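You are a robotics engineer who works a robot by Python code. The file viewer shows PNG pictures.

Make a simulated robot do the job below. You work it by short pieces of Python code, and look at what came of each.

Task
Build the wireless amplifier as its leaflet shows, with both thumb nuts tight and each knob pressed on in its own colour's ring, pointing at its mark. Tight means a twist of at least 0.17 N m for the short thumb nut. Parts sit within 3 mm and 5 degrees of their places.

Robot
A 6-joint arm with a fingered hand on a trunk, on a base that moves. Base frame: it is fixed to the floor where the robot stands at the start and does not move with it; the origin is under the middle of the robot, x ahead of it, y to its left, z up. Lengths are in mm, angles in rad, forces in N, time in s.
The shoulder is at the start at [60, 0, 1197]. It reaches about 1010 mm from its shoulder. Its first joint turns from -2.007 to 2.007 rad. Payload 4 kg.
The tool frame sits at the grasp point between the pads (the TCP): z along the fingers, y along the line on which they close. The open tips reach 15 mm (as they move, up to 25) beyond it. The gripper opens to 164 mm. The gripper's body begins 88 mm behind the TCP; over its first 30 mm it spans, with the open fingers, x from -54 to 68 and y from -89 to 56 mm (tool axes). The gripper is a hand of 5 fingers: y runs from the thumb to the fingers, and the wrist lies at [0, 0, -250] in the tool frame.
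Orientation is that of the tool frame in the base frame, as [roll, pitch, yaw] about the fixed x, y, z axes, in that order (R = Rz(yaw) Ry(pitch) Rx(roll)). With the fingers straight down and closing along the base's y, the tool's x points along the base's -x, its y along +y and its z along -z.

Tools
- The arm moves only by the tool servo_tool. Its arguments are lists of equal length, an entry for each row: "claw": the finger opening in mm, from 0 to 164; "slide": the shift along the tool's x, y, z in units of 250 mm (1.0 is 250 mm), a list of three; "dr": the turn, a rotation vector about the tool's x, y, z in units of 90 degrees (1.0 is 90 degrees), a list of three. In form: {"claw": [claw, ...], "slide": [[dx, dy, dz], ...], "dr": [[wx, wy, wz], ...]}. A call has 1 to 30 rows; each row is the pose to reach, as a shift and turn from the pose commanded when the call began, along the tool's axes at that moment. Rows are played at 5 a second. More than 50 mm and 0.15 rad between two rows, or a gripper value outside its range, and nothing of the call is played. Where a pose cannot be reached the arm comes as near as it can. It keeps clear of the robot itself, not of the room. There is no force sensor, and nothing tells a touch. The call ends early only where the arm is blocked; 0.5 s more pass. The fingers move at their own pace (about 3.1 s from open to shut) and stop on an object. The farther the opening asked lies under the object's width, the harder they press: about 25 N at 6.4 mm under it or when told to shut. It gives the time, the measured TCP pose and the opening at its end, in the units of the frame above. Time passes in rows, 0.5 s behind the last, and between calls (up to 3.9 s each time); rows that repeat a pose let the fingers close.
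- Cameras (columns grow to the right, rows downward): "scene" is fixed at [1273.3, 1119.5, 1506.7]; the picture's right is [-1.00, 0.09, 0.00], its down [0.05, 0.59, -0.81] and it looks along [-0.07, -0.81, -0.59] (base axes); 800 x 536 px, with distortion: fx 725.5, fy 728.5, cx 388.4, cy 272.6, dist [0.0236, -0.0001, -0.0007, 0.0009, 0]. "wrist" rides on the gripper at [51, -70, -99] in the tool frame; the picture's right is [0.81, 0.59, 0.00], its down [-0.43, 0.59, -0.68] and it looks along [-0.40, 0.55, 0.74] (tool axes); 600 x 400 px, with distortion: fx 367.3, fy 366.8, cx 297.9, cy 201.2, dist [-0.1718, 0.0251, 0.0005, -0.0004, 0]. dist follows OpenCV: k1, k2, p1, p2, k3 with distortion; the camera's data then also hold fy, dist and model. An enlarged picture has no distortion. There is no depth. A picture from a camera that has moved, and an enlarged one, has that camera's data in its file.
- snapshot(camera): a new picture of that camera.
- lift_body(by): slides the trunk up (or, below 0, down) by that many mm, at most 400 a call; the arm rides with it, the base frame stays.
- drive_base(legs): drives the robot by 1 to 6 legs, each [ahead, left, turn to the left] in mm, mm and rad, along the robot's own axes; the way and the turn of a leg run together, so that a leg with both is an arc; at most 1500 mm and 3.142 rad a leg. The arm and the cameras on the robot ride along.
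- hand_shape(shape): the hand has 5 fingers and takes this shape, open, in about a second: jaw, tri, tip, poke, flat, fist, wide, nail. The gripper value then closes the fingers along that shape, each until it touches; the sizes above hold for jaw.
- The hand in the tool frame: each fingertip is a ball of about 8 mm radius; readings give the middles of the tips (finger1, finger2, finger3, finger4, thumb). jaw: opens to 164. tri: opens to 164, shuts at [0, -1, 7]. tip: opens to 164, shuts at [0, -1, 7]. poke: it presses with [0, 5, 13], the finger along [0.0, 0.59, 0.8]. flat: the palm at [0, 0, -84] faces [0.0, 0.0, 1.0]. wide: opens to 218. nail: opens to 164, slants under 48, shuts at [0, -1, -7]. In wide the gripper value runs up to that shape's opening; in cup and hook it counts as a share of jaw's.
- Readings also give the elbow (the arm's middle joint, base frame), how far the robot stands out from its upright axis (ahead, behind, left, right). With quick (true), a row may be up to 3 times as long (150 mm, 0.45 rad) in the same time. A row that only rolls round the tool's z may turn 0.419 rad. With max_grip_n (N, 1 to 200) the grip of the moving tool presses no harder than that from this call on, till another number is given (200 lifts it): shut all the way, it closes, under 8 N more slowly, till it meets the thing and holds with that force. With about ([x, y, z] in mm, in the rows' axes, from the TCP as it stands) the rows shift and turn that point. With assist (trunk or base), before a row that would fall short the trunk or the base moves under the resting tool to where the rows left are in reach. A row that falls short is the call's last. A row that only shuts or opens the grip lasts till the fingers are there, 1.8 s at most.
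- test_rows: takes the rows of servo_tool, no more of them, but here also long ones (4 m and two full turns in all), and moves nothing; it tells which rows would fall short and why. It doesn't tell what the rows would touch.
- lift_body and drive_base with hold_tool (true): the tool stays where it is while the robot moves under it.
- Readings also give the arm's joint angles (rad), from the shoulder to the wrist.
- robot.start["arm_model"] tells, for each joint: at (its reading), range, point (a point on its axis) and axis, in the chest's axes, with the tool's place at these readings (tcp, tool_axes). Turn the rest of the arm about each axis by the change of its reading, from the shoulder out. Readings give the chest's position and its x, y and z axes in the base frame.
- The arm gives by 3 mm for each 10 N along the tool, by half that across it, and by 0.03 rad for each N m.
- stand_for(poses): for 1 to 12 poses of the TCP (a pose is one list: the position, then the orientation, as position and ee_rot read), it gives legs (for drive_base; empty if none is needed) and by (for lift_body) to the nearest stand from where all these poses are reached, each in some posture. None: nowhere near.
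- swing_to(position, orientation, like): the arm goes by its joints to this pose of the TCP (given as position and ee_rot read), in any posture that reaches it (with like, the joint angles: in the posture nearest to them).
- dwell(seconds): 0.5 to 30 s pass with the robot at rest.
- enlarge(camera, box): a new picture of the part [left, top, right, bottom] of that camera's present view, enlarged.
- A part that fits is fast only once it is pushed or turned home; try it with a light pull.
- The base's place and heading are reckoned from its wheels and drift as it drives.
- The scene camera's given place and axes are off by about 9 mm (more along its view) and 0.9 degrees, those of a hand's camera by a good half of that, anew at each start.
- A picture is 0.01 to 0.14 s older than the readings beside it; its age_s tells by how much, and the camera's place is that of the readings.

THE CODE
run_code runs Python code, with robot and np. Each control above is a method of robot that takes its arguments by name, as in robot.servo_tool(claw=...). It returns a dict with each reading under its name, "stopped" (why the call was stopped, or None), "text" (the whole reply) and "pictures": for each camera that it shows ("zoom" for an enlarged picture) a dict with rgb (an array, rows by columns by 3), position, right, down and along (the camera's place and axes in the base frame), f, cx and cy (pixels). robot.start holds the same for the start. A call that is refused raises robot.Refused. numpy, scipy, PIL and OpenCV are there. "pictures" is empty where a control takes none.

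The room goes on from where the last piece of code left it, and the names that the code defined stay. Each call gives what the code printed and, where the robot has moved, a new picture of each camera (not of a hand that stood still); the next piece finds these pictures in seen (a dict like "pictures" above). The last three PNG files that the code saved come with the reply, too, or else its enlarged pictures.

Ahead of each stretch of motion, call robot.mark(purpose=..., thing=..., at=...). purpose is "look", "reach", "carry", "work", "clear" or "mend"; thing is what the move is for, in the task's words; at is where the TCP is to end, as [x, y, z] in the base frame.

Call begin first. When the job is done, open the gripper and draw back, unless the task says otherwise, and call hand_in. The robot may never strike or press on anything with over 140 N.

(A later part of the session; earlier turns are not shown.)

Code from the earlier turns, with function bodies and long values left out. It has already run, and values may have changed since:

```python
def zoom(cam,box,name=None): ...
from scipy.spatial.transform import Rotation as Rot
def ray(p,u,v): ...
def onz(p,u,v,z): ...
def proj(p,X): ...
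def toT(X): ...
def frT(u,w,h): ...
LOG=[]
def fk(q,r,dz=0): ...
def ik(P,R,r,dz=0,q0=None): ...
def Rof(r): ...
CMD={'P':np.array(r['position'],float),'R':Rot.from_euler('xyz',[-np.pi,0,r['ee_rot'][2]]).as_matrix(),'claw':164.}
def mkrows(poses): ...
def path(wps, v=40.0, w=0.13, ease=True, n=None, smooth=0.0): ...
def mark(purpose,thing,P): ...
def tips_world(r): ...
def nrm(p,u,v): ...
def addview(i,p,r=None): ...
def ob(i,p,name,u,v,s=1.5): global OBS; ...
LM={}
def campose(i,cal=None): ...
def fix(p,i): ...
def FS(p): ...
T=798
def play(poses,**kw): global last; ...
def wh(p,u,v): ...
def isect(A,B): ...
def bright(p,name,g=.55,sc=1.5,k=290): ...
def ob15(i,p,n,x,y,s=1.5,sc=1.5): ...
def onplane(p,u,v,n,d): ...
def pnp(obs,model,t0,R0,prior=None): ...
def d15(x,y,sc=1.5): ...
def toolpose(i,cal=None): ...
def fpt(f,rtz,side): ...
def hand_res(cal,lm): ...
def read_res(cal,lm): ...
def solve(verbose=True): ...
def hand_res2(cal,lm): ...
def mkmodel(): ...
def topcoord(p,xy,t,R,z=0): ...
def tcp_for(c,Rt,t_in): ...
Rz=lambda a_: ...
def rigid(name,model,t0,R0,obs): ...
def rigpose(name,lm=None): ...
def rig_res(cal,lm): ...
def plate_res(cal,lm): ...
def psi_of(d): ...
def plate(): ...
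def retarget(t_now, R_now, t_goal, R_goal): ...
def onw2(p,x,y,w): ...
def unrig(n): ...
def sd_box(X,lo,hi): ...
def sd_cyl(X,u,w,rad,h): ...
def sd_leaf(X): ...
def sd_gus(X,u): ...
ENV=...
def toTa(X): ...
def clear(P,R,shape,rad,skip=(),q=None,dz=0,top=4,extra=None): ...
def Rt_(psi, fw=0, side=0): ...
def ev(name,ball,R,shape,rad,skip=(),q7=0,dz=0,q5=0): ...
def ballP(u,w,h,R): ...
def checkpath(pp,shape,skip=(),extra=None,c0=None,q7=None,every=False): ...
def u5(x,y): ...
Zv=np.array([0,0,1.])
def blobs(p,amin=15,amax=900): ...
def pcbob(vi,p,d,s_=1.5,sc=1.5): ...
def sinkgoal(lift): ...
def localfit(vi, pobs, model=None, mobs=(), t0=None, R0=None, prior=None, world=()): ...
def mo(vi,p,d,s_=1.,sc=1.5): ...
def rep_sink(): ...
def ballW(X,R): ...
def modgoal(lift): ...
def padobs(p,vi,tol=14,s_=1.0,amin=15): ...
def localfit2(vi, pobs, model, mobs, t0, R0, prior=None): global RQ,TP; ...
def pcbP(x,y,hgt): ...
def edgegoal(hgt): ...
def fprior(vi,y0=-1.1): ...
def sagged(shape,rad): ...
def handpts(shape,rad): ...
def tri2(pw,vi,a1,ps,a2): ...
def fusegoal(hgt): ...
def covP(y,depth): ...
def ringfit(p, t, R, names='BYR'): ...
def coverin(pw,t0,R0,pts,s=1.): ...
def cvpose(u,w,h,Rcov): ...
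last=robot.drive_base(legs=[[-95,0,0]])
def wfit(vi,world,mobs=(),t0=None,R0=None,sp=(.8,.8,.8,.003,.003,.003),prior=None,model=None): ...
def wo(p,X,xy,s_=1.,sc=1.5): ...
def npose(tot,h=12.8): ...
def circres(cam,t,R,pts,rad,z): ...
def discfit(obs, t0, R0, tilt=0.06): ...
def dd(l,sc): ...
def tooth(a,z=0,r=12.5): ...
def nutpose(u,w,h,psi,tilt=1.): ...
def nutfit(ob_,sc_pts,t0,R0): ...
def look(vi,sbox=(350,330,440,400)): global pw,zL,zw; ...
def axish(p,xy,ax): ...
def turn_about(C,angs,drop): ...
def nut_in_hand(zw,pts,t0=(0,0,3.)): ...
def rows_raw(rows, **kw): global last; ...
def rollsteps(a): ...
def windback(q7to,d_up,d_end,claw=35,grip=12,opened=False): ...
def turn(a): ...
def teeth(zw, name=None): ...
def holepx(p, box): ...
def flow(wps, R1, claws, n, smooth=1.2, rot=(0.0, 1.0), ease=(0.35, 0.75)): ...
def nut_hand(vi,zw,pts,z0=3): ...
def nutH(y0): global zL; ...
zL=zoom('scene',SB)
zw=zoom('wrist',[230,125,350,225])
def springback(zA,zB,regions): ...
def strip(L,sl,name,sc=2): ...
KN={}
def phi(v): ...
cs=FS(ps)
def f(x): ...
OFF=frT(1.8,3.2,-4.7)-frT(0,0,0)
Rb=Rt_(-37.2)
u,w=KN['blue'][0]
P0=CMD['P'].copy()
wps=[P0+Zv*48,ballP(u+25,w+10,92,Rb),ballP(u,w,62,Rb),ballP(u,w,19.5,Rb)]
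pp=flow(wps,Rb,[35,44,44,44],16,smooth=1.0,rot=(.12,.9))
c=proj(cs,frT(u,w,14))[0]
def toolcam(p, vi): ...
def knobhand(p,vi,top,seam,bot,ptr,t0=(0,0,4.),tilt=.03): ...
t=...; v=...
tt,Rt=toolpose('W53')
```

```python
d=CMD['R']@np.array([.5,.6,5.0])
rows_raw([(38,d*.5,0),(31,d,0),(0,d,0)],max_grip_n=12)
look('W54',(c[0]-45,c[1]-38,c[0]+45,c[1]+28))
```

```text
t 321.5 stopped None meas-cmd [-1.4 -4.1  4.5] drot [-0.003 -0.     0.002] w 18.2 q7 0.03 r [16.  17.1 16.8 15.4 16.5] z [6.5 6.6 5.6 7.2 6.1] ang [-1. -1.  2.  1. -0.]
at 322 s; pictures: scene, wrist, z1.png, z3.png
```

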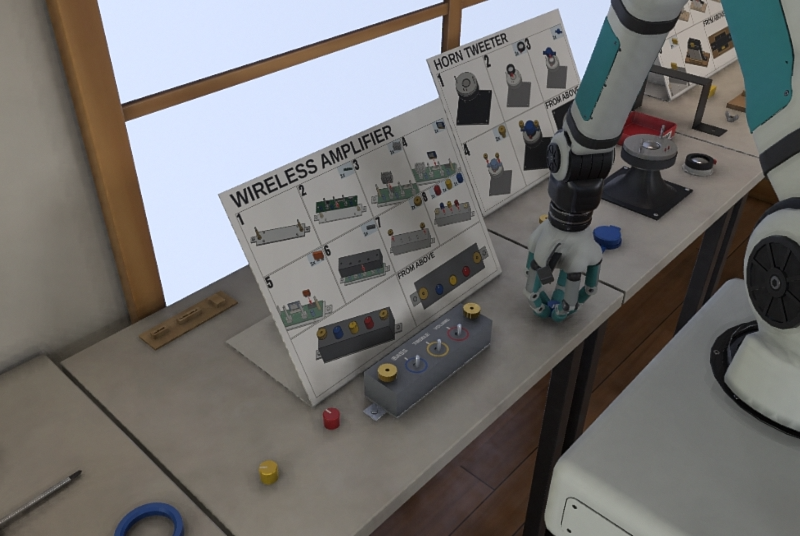

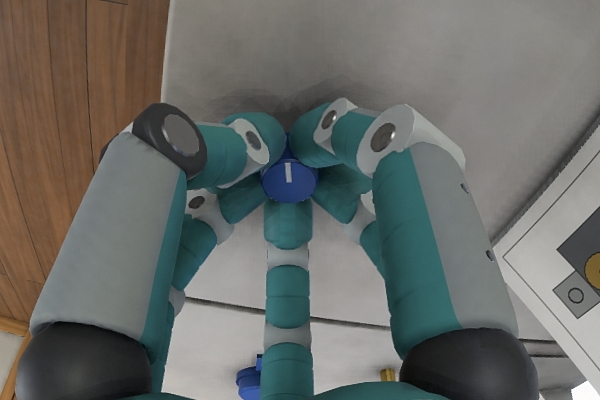

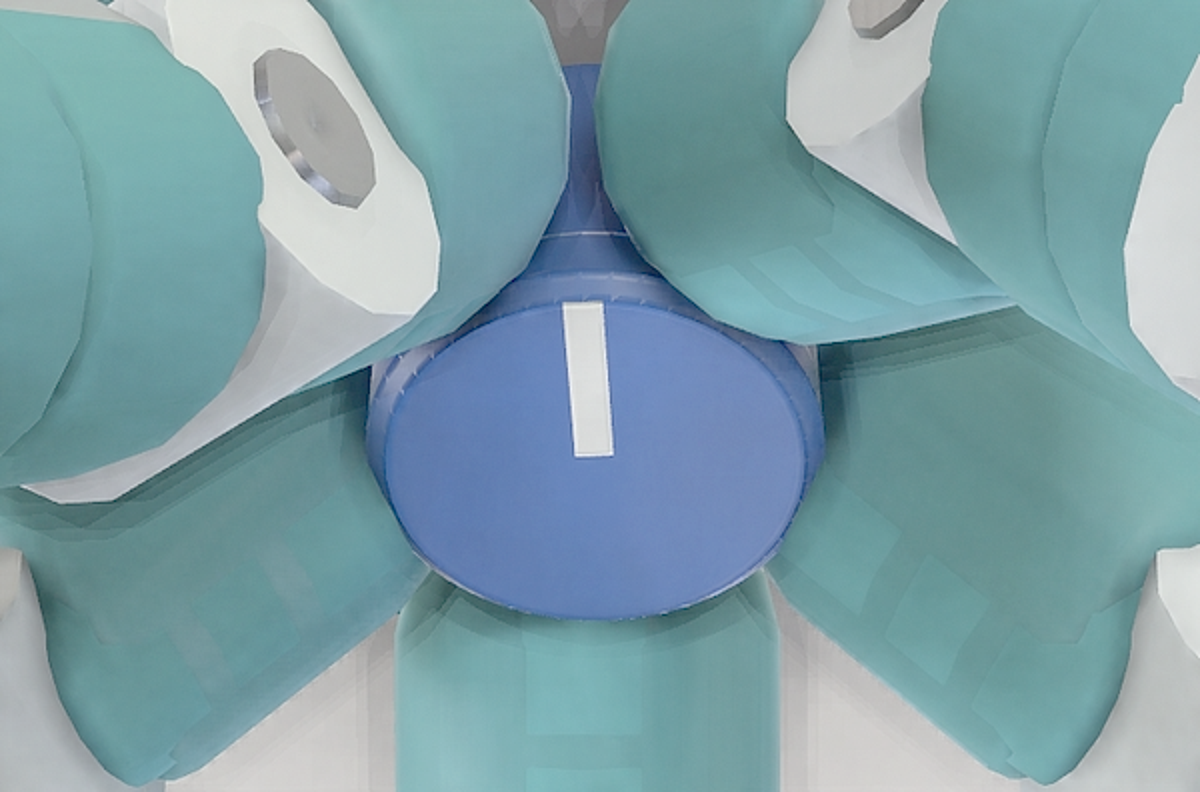

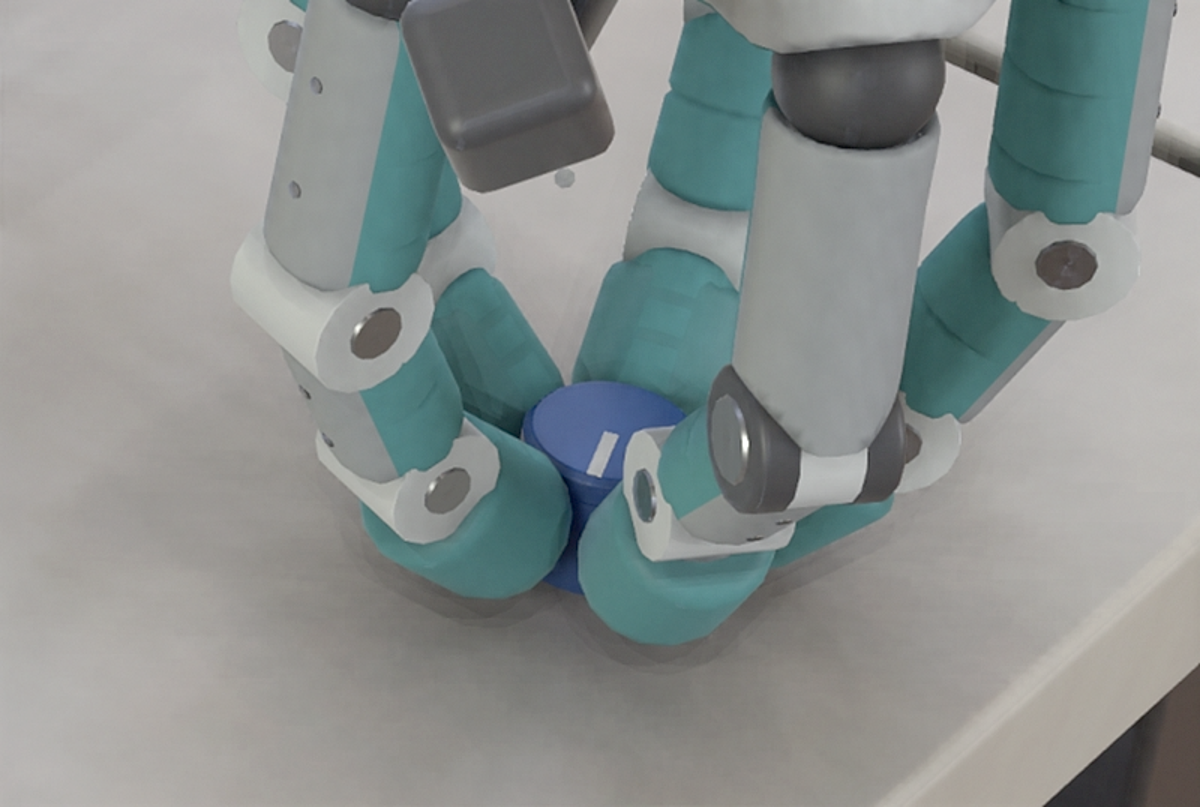

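```python
t,R,v=knobhand(zw,'W54',[(386,460),(420,373),(500,317),(680,314),(770,372),(803,460),(750,575),(600,619),(450,577)],[(545,236),(590,232),(625,235)],[(570,65),(595,64)],[(563,303),(603,302),(613,456),(575,457)],t0=(0,0,2.),tilt=.03)
tt,Rt=toolpose('W54');print(toT(tt+Rt@t),phi(Rt@v),toT(tt))
print([ (l['t'],l['width']) for l in LOG[-40:]])
```

```text
res [ 0.4  0.2 -0.8 -1.2 -0.5 -0.2 -0.5 -2.1  1.6 -1.1  1.   1.   1.   0.2  0.3  0.1] sd [0.19 0.22 0.38] [0.47 0.58]
t [0.66 0.2  0.21] tilt [0.65 0.34 0.  ] ptr ang -56.58 -56.91 len 9.16 9.89
[122.042  51.68   19.857] -19.316023117529788 [121.639  51.124  20.07 ]
[(199.3, 30.4), (201.2, 41.7), (206.2, 20.5), (209.8, 20.7), (216.0, 20.2), (220.0, 19.9), (226.3, 22.2), (229.8, 21.4), (236.1, 18.7), (239.8, 18.4), (240.4, 18.3), (241.6, 18.8), (242.8, 39.0), (248.1, 43.1), (250.3, 20.1), (251.8, 20.2), (256.0, 20.7), (257.6, 20.7), (261.3, 21.0), (267.7, 19.3), (271.0, 18.5), (277.4, 20.6), (280.8, 21.1), (286.8, 21.1), (290.3, 20.0), (296.4, 18.0), (299.6, 19.0), (300.9, 18.9), (302.1, 37.2), (302.7, 36.8), (304.1, 21.1), (305.4, 21.9), (306.9, 35.8), (310.2, 18.4), (311.6, 18.4), (313.0, 18.7), (313.7, 18.7), (316.0, 35.1), (319.4, 44.9), (321.5, 18.2)]
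at 322 s; pictures: none, as the robot has not moved
```

```python
tni=np.array([.5,.2,.3]);Rni=np.eye(3)
sB=toT(LM['shB'])
Pg,Rg=nutpose(sB[0],sB[1],83.5,-146.5)
P0=CMD['P'].copy()
wps=[P0+Zv*45,ballP(175,58,98,Rg),ballP(350,84,104,Rg),Pg+Zv*20,Pg]
pp=flow(wps,Rg,[0]*5,19,smooth=1.0,rot=(.1,.92))
held=np.array([[0,0,9.,11.],[0,0,12,11.]])
ENV.pop('blue')
pc=[(P,R,18) for P,R,_ in pp]
checkpath(pc,'jaw',extra=held[:1],c0=18,every=True)
```

```text
max step 21.4 0.129
0 [122.  52.  27.] 18 [ 0.63  0.72  0.    2.03 -0.    0.39  0.04] 0.0 (5.5, 'table', 'held')
1 [122.  52.  39.] 18 [ 0.63  0.69  0.    2.04 -0.    0.41  0.04] 0.0 (17.6, 'table', 'held')
2 [124.  52.  57.] 18 [ 0.63  0.64  0.    2.06 -0.    0.44  0.13] 0.0 (35.4, 'table', 'held')
3 [133.  53.  73.] 18 [ 0.61  0.59  0.    2.08 -0.    0.47  0.28] 0.0 (51.9, 'table', 'held')
4 [149.  55.  86.] 18 [ 0.57  0.55  0.    2.11 -0.    0.48  0.44] 0.0 (64.9, 'table', 'held')
5 [167.  57.  98.] 18 [ 0.54  0.51  0.    2.14 -0.    0.49  0.61] 0.0 (71.7, 'nut2', '12')
6 [186.  60. 104.] 18 [ 0.5   0.48  0.    2.16 -0.    0.5   0.78] 0.0 (61.1, 'nut2', '12')
7 [207.  63. 106.] 18 [ 0.45  0.46  0.    2.19 -0.    0.49  0.95] 0.0 (47.5, 'nut2', '12')
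8 [228.  66. 107.] 18 [ 0.4   0.45  0.    2.2  -0.    0.49  1.13] 0.0 (37.1, 'nut2', '12')
9 [249.  69. 108.] 18 [ 0.35  0.44  0.    2.22 -0.    0.48  1.31] 0.0 (32.7, 'nut2', '12')
10 [270.  72. 108.] 18 [ 0.3   0.43  0.    2.23 -0.    0.48  1.49] 0.0 (33.4, 'nut2', '12')
11 [291.  75. 109.] 18 [ 0.24  0.43  0.    2.24 -0.    0.48  1.68] 0.0 (30.5, 'shR', 'held')
12 [312.  78. 110.] 18 [ 0.19  0.43  0.    2.24 -0.    0.48  1.86] 0.0 (30.0, 'shR', 'held')
13 [333.  82. 110.] 18 [ 0.14  0.42  0.    2.24 -0.    0.48  2.04] 0.0 (30.0, 'shY', 'held')
14 [354.  85. 109.] 18 [ 0.08  0.43  0.    2.23 -0.    0.48  2.22] 0.0 (27.5, 'shY', 'held')
15 [374.  90. 106.] 18 [ 0.03  0.44  0.    2.22 -0.    0.48  2.4 ] 0.0 (25.6, 'shB', 'held')
16 [387.  93.  98.] 18 [ 0.    0.47  0.    2.21 -0.    0.46  2.56] 0.0 (15.2, 'shB', 'held')
17 [391.  93.  89.] 18 [-0.01  0.49  0.    2.2  -0.    0.44  2.58] 0.0 (6.3, 'shB', 'held')
18 [391.  93.  84.] 18 [-0.01  0.51  0.    2.2  -0.    0.43  2.58] 0.0 (0.8, 'shB', 'held')
rows 19 worst [((0.8, 'shB', 'held'), 18), ((5.5, 'table', 'held'), 0), ((6.3, 'shB', 'held'), 17)] end q [-0.01  0.51  0.    2.2  -0.    0.43  2.58]
at 322 s; pictures: none, as the robot has not moved
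```

```python
mark('carry','blue knob',Pg-OFF-Zv*17.5)
play(pp,max_grip_n=25)
print(last['fingertips'])
c=proj(cs,frT(sB[0],sB[1],66))[0];sbB=(c[0]-45,c[1]-35,c[0]+45,c[1]+31)
look('W55',sbB)
```

```text
t 325.8 cmd [392.577  96.641  79.1  ] meas-cmd [-1.666 -3.935  5.   ] drot [0.004 0.006 0.004] width 18.6 chest z 1194.4 q7 2.587 {}
[[15.1, -4.9, 5.7], [9.5, 12.6, 5.6], [-9.6, 12.2, 4.9], [-14.4, -3.8, 5.4], [-0.9, -14.1, 5.4]]
at 326 s; pictures: scene, wrist, z1.png, z3.png
```

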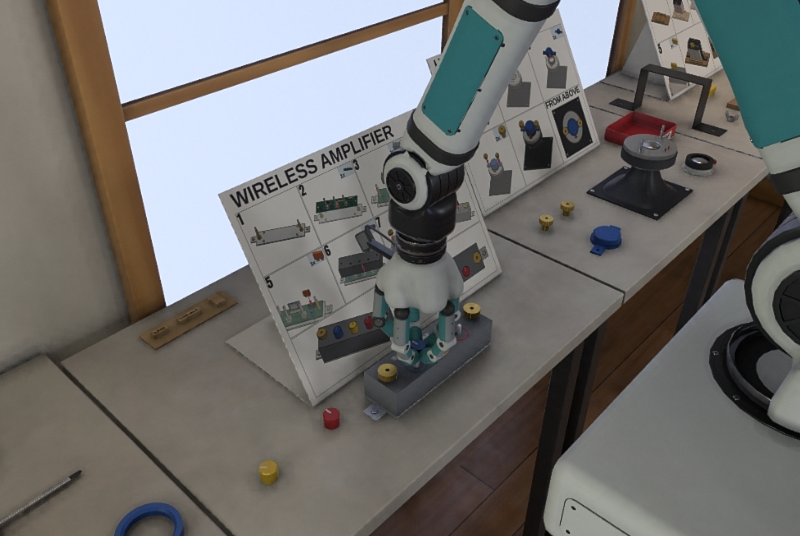

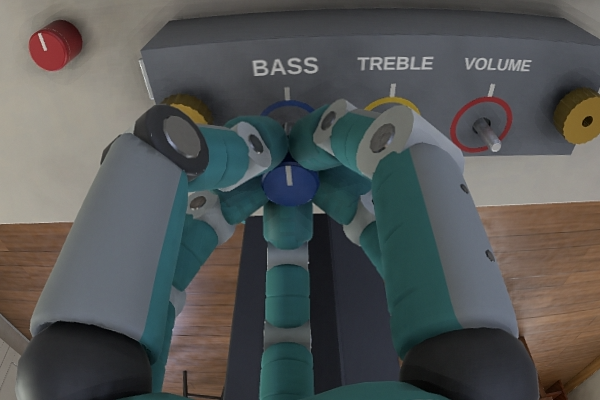

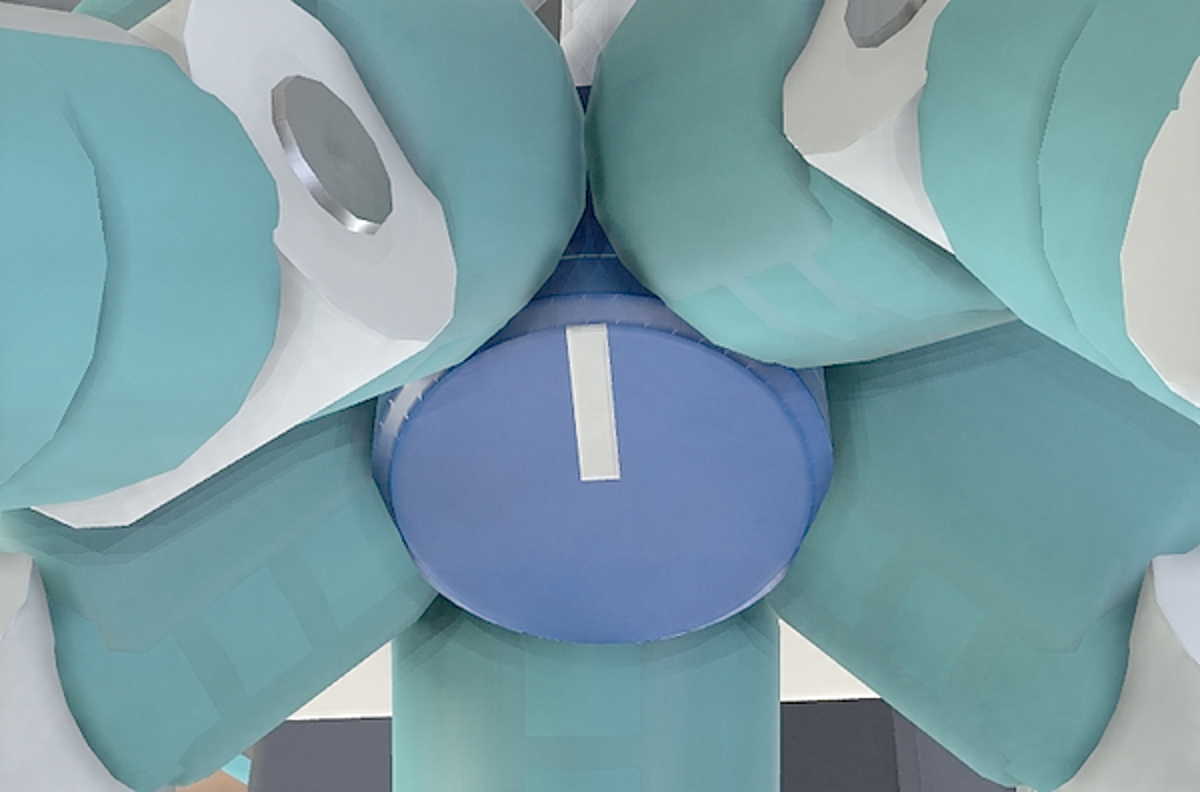

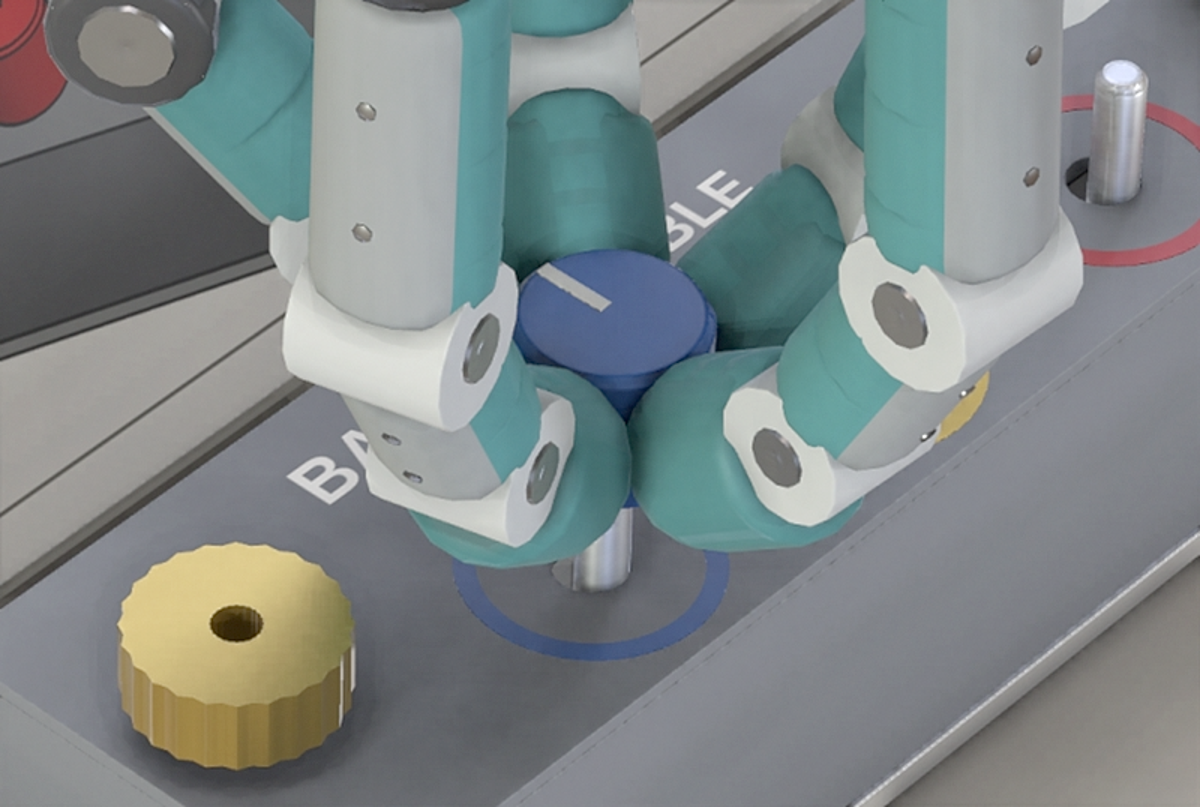

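```python
za=zoom('wrist',[235,45,355,125]);bright(za,'z1',sc=2,g=.7)
zc=zoom('wrist',[430,50,580,160]);bright(zc,'z2',sc=2,g=.7)
zd=zoom('wrist',[340,45,460,125]);bright(zd,'z3',sc=2,g=.7)
for nm,z_ in(('a',za),('c',zc),('d',zd)):
    q=fix(z_,'W55');print(nm,z_['rgb'].shape,{k:((proj(q,LM[k])[0]+.5)*2-.5).round(0).tolist() for k in['Bt','Bb','mBo','Tt','Tb','E2t','E2b','mYo','Vt','Vb','Et','Eb','mRo','shR','ringR']})
```

```text
a (396, 600, 3) {'Bt': [199.0, 158.0], 'Bb': [218.0, 311.0], 'mBo': [531.0, 427.0], 'Tt': [1206.0, 123.0], 'Tb': [1241.0, 247.0], 'E2t': [1970.0, 89.0], 'E2b': [1944.0, 207.0], 'mYo': [1551.0, 380.0], 'Vt': [2296.0, 71.0], 'Vb': [2305.0, 188.0], 'Et': [3067.0, 32.0], 'Eb': [3017.0, 151.0], 'mRo': [2586.0, 329.0], 'shR': [2584.0, 971.0], 'ringR': [2426.0, 764.0]}
c (396, 600, 3) {'Bt': [-1022.0, 197.0], 'Bb': [-1011.0, 292.0], 'mBo': [-815.0, 365.0], 'Tt': [-393.0, 175.0], 'Tb': [-371.0, 252.0], 'E2t': [84.0, 153.0], 'E2b': [68.0, 227.0], 'mYo': [-178.0, 336.0], 'Vt': [288.0, 143.0], 'Vb': [294.0, 215.0], 'Et': [770.0, 118.0], 'Eb': [738.0, 192.0], 'mRo': [469.0, 304.0], 'shR': [468.0, 704.0], 'ringR': [369.0, 575.0]}
d (396, 600, 3) {'Bt': [-743.0, 199.0], 'Bb': [-725.0, 343.0], 'mBo': [-431.0, 451.0], 'Tt': [203.0, 166.0], 'Tb': [235.0, 283.0], 'E2t': [920.0, 134.0], 'E2b': [895.0, 245.0], 'mYo': [526.0, 408.0], 'Vt': [1226.0, 118.0], 'Vb': [1234.0, 227.0], 'Et': [1950.0, 81.0], 'Eb': [1903.0, 192.0], 'mRo': [1498.0, 359.0], 'shR': [1496.0, 962.0], 'ringR': [1348.0, 767.0]}
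at 326 s; pictures: z1.png, z2.png, z3.png
```

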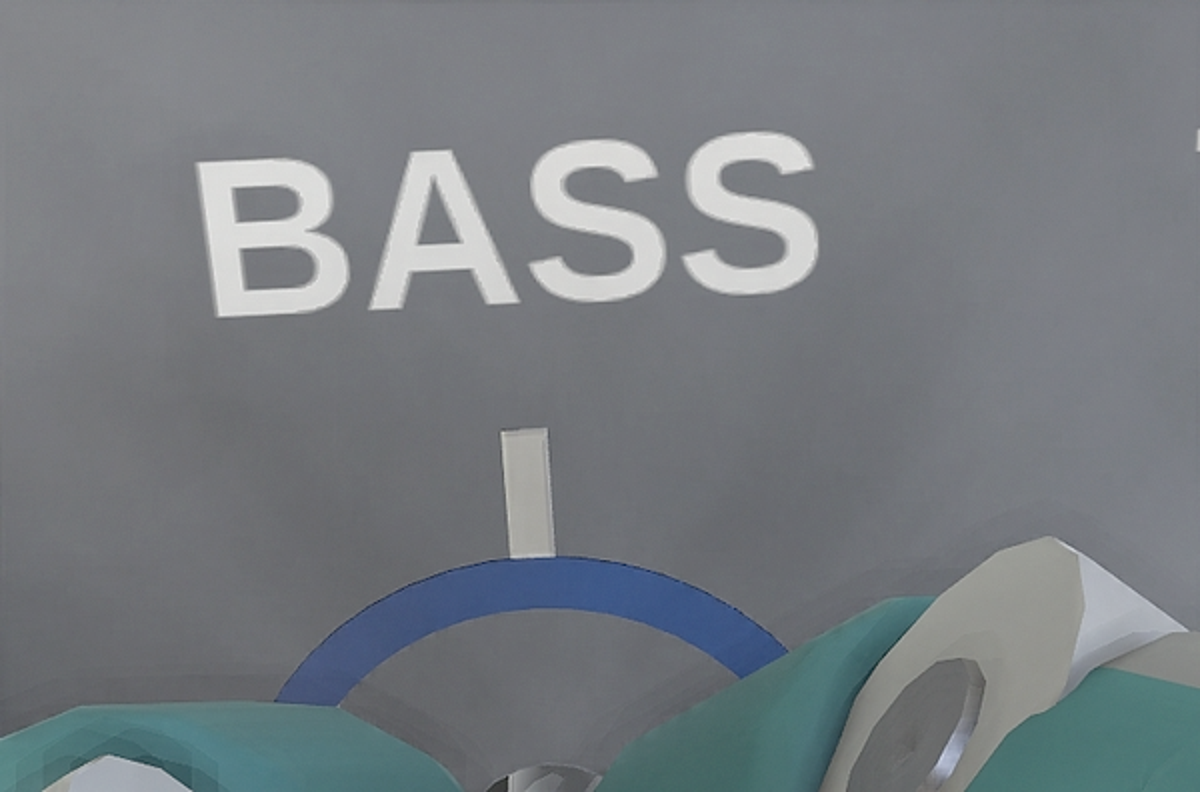

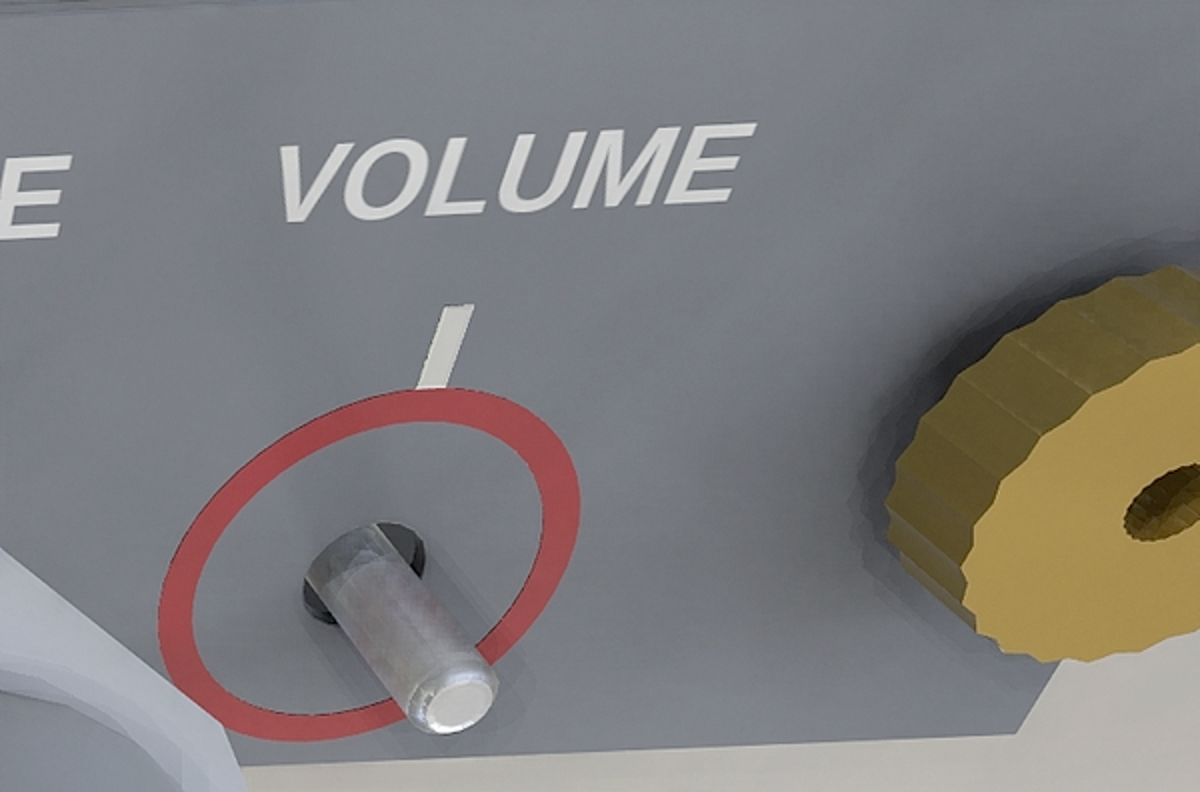

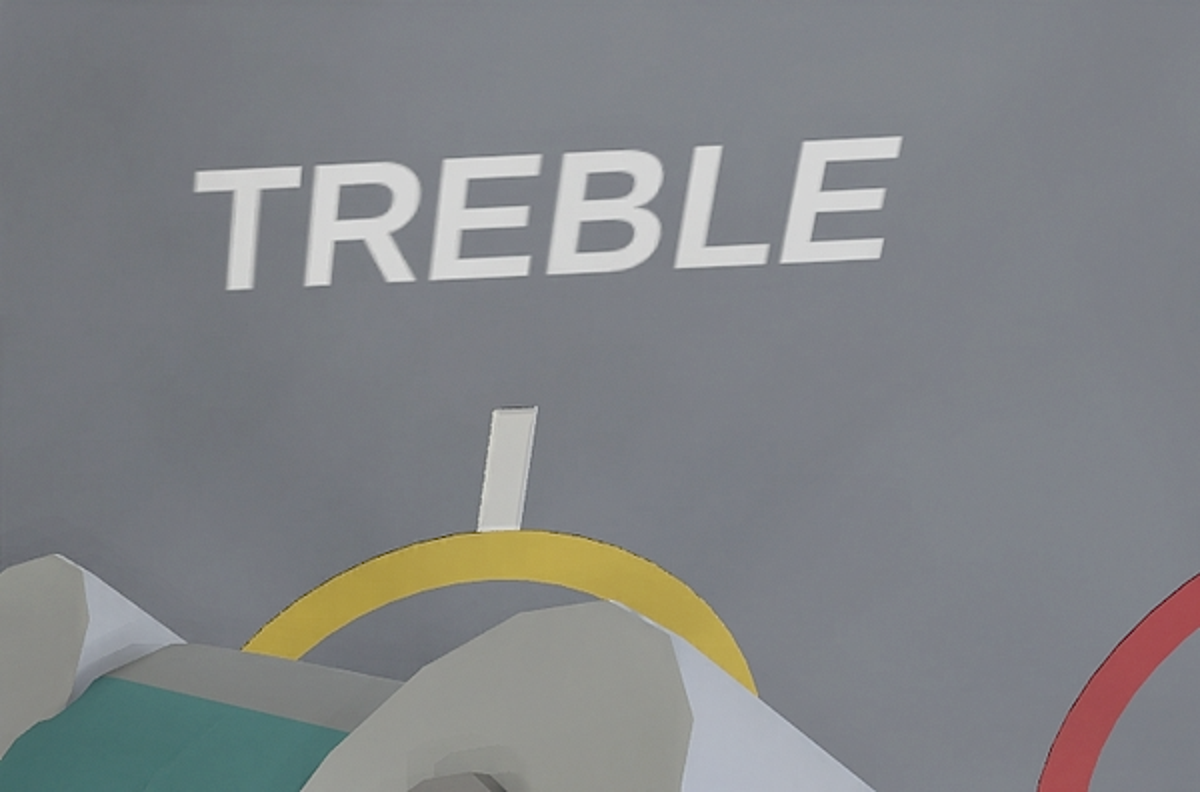

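```python
W=[wo(za,LM['Bt'],(195,162),1,2),wo(za,LM['Bb'],(217,318),1.5,2),wo(za,LM['mBo'],(524,429),1,2),
   wo(zc,LM['Vt'],(278,147),1,2),wo(zc,LM['Vb'],(287,222),2,2),wo(zc,LM['Et'],(757,123),1,2),wo(zc,LM['mRo'],(459,305),1,2),wo(zc,LM['shR'],(461,704),1,2),
   wo(zd,LM['Tt'],(193,171),1,2),wo(zd,LM['Tb'],(227,291),2,2),wo(zd,LM['E2t'],(903,136),1.5,2),wo(zd,LM['mYo'],(515,408),1,2)]
wfit('W55',W,sp=(1.5,1.5,1.5,.004,.004,.005))
def knobworld(vi,top,seam,bot,ptr,stop,sextra,t0,tilt=.03,sptr=None):
    cw=fix(zw,vi);c_=FS(zL)
    obs=[(cw,'r',dd(top,2),10.05,0,.1),(cw,'r',dd(seam,2),11.0,3.7,.1)]
    if bot: obs.append((cw,'r',dd(bot,2),11.0,17.8,.15))
    if stop: obs.append((c_,'r',dd(stop,1.5),10.05,0,.15))
    for pts,rad,z in sextra: obs.append((c_,'r',dd(pts,1.5),rad,z,.2))
    R0=toolpose(vi)[1]
    t,R=discfit(obs,t0,R0,tilt)
    def onp(cam,xy):
        o,d=ray(cam,*xy);return o+d*((t-o)@R[:,2])/(d@R[:,2])
    X=[onp(cw,xy) for xy in dd(ptr,2)];v=(X[0]+X[1]-X[2]-X[3])/2
    print('top',toT(t).round(2),'bottom',toT(t+R[:,2]*17.8).round(2),'lean of the axis (deg, top toward u,w)',np.degrees(toT(t-R[:,2])-toT(t))[:2].round(2),'pointer',round(phi(v),2),round(phi((X[0]+X[1])/2-t),2))
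    if sptr:
        Y=[onp(c_,xy) for xy in dd(sptr,1.5)];print('scene pointer',round(phi(Y[0]-Y[1]),2))
    tt,Rt=toolpose(vi);print('tool',toT(tt).round(2),'in hand',(Rt.T@(t-tt)).round(2),np.degrees(Rot.from_matrix(Rt.T@R).as_rotvec()).round(2))
    return t,R,phi(v)
t,R,ph=knobworld('W55',[(391,482),(425,396),(505,339),(690,338),(777,395),(812,483),(757,598),(605,643),(455,600)],[(562,257),(590,255),(612,257)],[(580,87),(589,86)],[(566,325),(606,324),(620,479),(581,480)],
  [(521,312),(545,270),(612,250),(680,271),(705,315),(680,356),(612,376),(545,356)],[([(628,507),(635,506)],11,17.8)],frT(390.5,93.5,85),sptr=[(542,268),(606,305)])
c_=FS(zL);print('shR',toT(onz(c_,*d15(1121,72),T+62.9)),'shB base pred',(proj(c_,frT(390.25,93.55,46.9))+.5)*1.5-.5, 'nut hole',toT(onz(c_,*d15(236,623),T+60.9)))
print('mark dirs',phi(LM['mBo']-LM['ringB']),phi(LM['mBo']-frT(390.25,93.55,46.9)))
```

```text
view [-0.183 -0.535  0.844] [-0.23  -2.017 -0.698] res [ 0.1  0.3 -1.1 -1.   0.5  0.5  0.  -0.7 -0.8 -1.1  0.2 -0.9 -0.1  0.3 -1.6  0.2  0.2 -0.3 -0.3 -1.2  1.1  0.9  0.4  1.3]
res [-0.  -0.2 -0.4 -1.3 -0.5 -0.6  0.   0.2  2.9 -0.3  1.3  0.8  0.7 -0.4  1.4  1.6 -1.5 -1.7 -0.2 -1.4 -2.9 -2.9  0.2  1.1 -0.3 -0.4] sd [0.05 0.04 0.05] [0.43 0.37]
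top [390.45  92.81  83.38] bottom [390.45  92.89  65.58] lean of the axis (deg, top toward u,w) [-0.02 -0.25] pointer 89.01 89.12
scene pointer 87.94
tool [391.29  93.69  83.24] in hand [ 0.22  1.2  -0.14] [-0.08 -0.26 -0.  ]
shR [302.271  94.242  62.9  ] shB base pred [[601.395 563.542]] nut hole [435.177 105.219  60.9  ]
mark dirs 90.29108255359566 88.30930675530118
at 326 s; pictures: none, as the robot has not moved
```

```python
def dT(du,dw,dh): return frT(du,dw,dh)-frT(0,0,0)
d=dT(-.35,.5,0)
rows_raw([(0,d+Zv*-1.2,0),(0,d+Zv*-3,0),(0,d+Zv*-5,0),(0,d+Zv*-7.2,0)])
look('W56',sbB)
```

```text
t 327.1 stopped None meas-cmd [-0.6 -4.2  5.1] drot [ 0.003  0.006 -0.   ] w 18.6 q7 2.581 r [15.9 15.8 15.5 14.9 14.1] z [5.7 5.6 4.9 5.4 5.4] ang [ 0. -1.  2. -3. -4.]
at 327 s; pictures: scene, wrist, z1.png, z3.png
```

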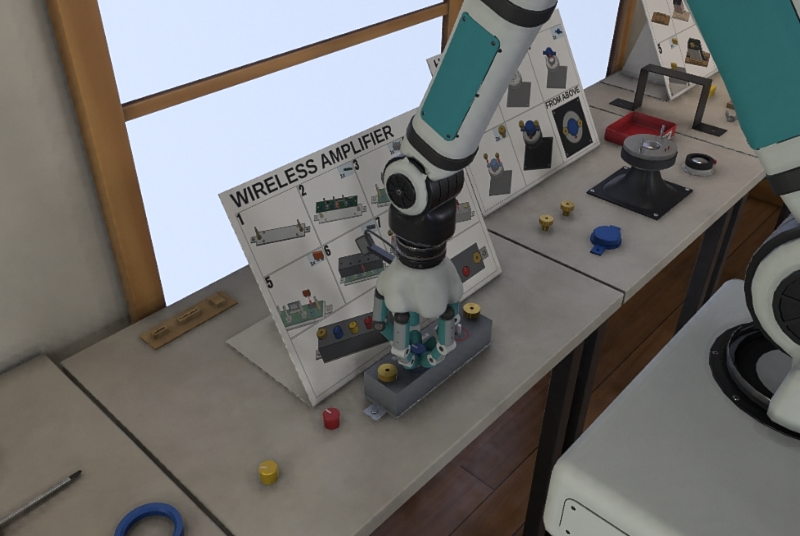

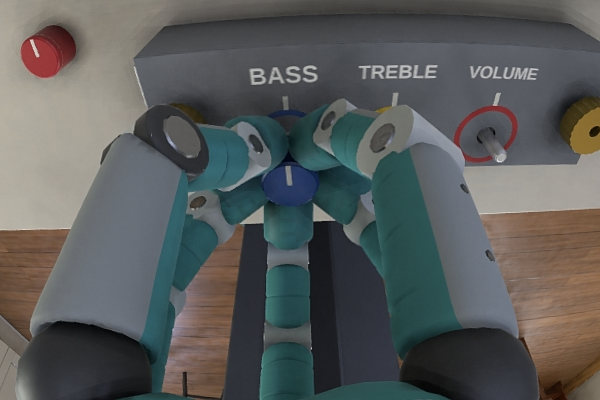

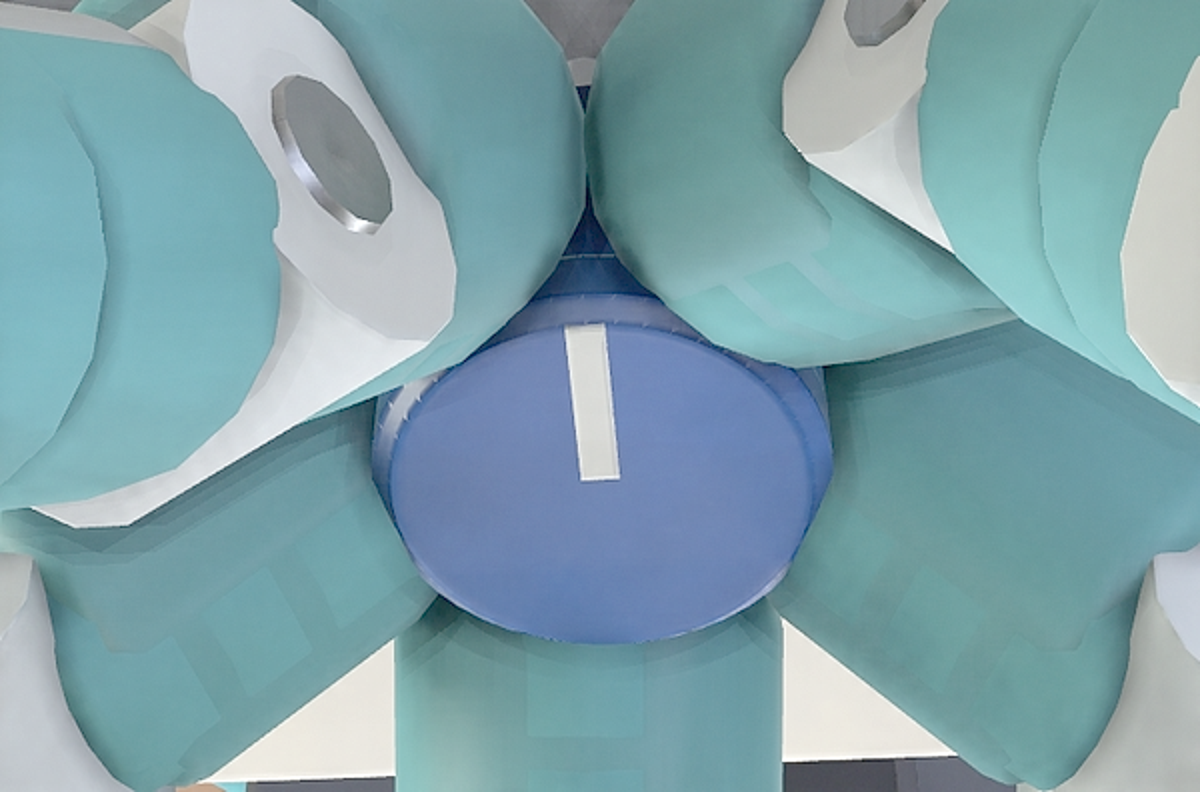

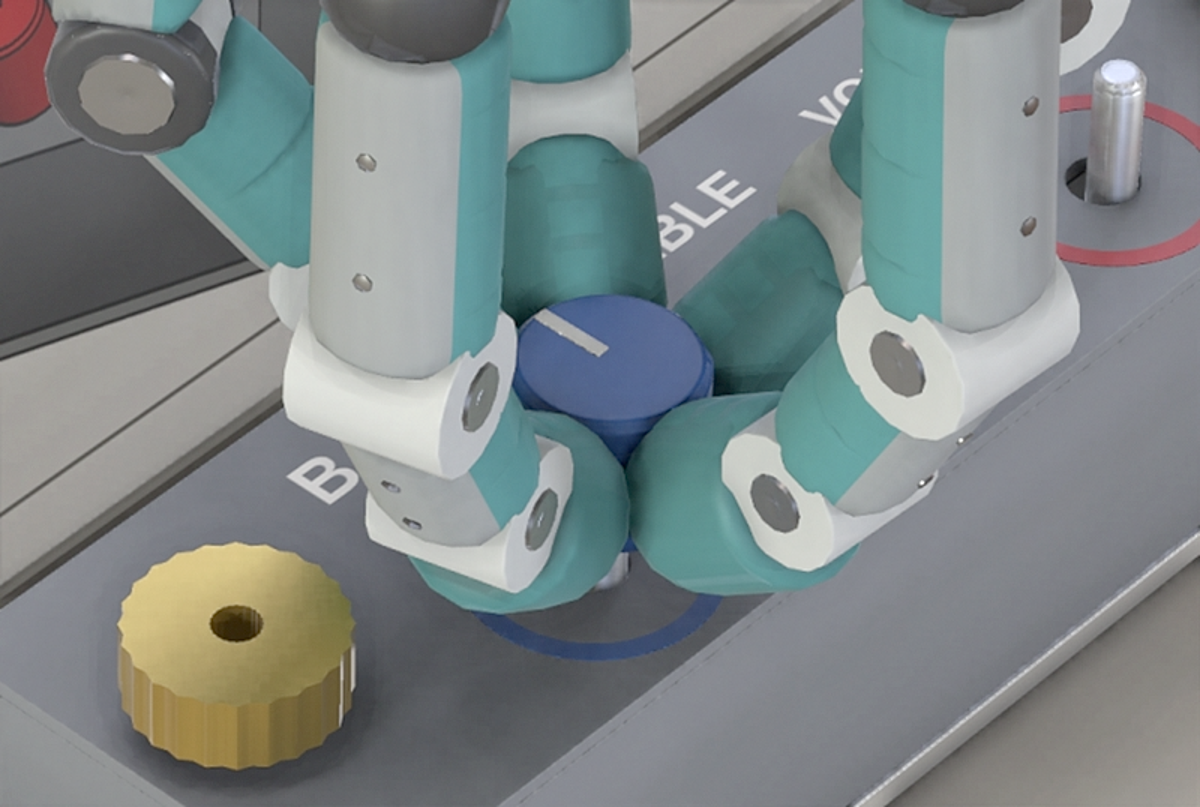

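```python
mark('work','blue knob',frT(390.3,93.6,65.5))
print(axish(zL,(610,358),(390.5,93.4)))
d=dT(-.3,0,0)
rows_raw([(0,d+Zv*-2.5,0),(0,d+Zv*-5.5,0),(0,d+Zv*-8.5,0),(0,d+Zv*-11,0)])
look('W57',sbB)
```

```text
(np.float64(76.66), array([-2.2, -0.1]))
t 328.2 stopped None meas-cmd [ 0.1 -4.6  5.7] drot [ 0.003  0.006 -0.   ] w 18.6 q7 2.583 r [15.9 16.6 15.5 14.9 14.1] z [5.7 4.9 4.9 5.4 5.4] ang [ 0.  2.  2. -3. -4.]
at 328 s; pictures: scene, wrist, z1.png, z3.png
```

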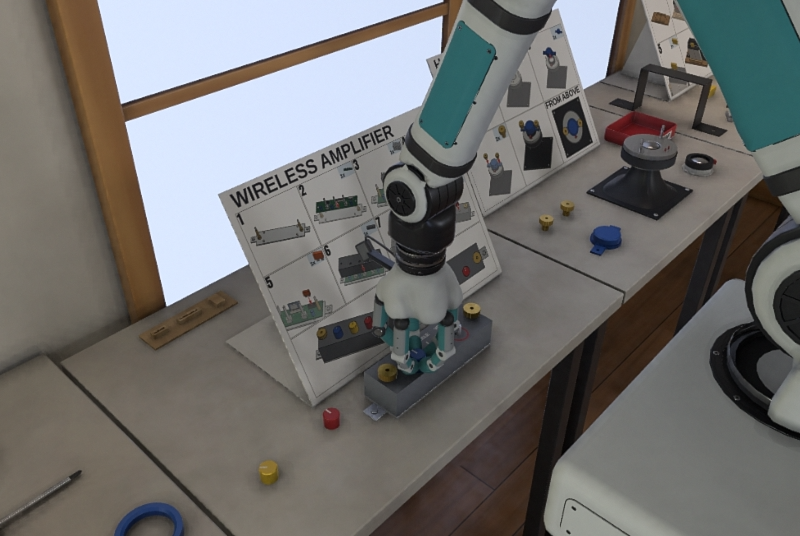

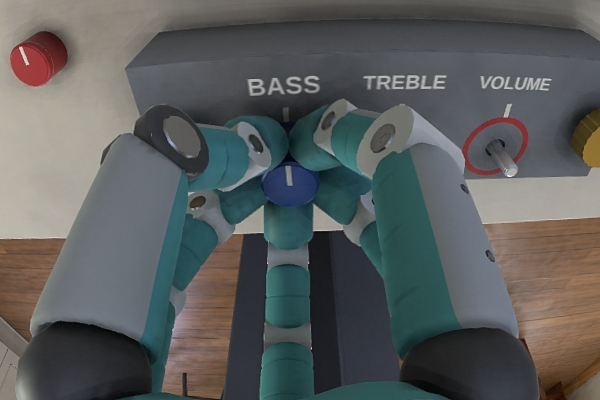

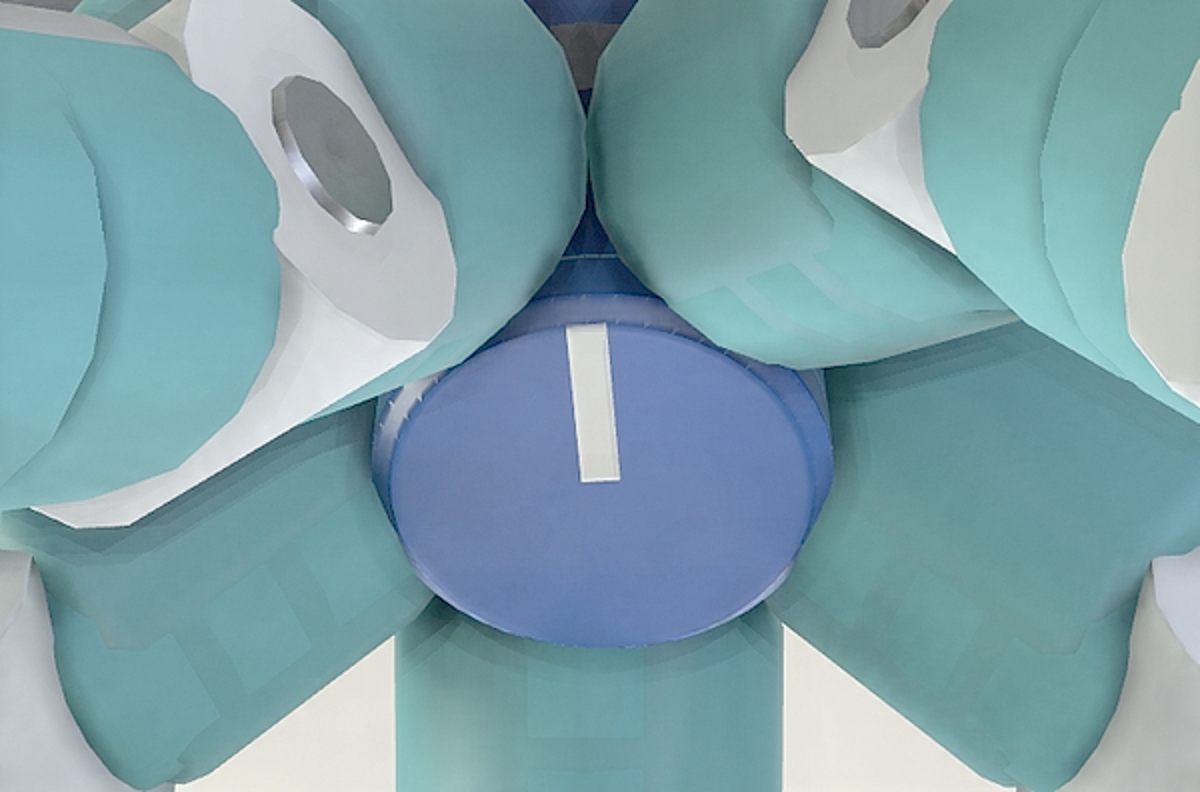

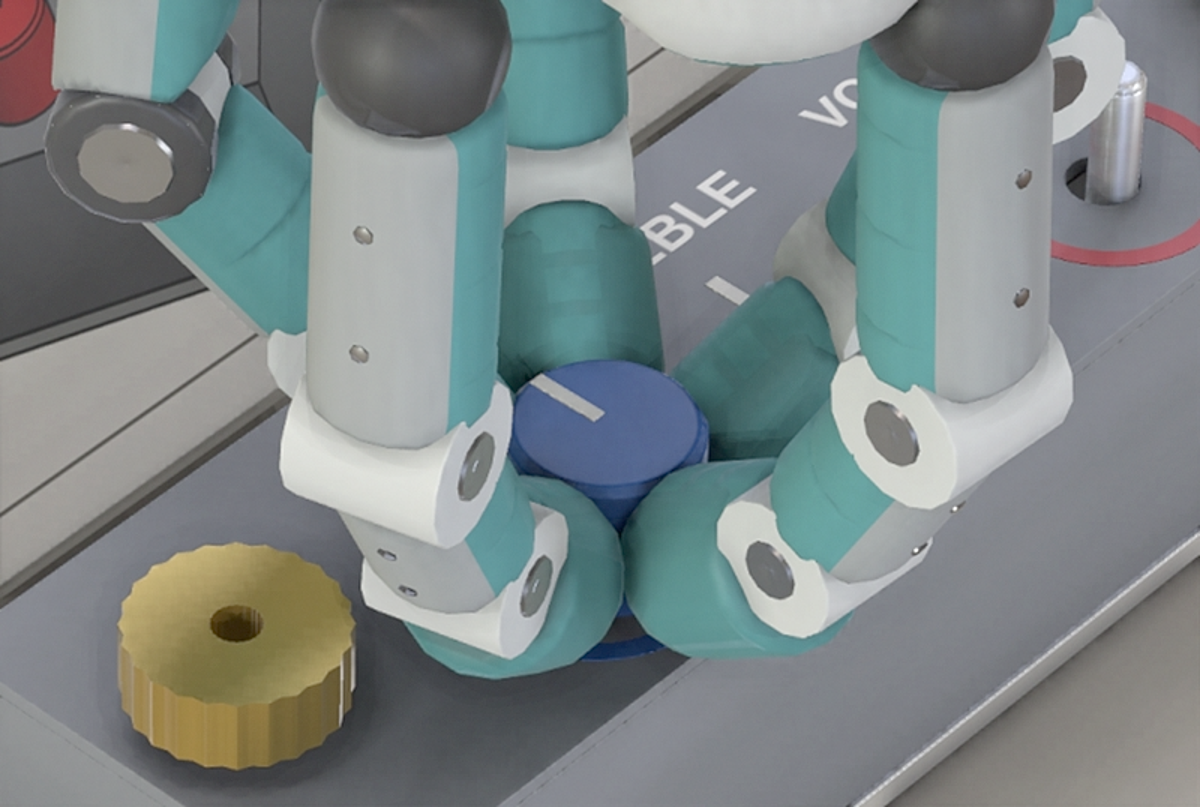

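```python
print(axish(zL,(605,423),(390.4,93.5)))
rows_raw([(0,Zv*-2,0),(0,Zv*-4,0),(0,Zv*-5.5,0)])
look('W58',sbB)
```

```text
(np.float64(67.31), array([0.6, 0. ]))
t 329.2 stopped None meas-cmd [-0.6 -2.8 10.4] drot [ 0.003  0.006 -0.   ] w 19.0 q7 2.581 r [14.4 16.6 15.5 14.9 14.1] z [5.2 4.9 4.9 5.4 5.4] ang [ 1.  2.  2. -3. -4.]
at 329 s; pictures: scene, wrist, z1.png, z3.png
```

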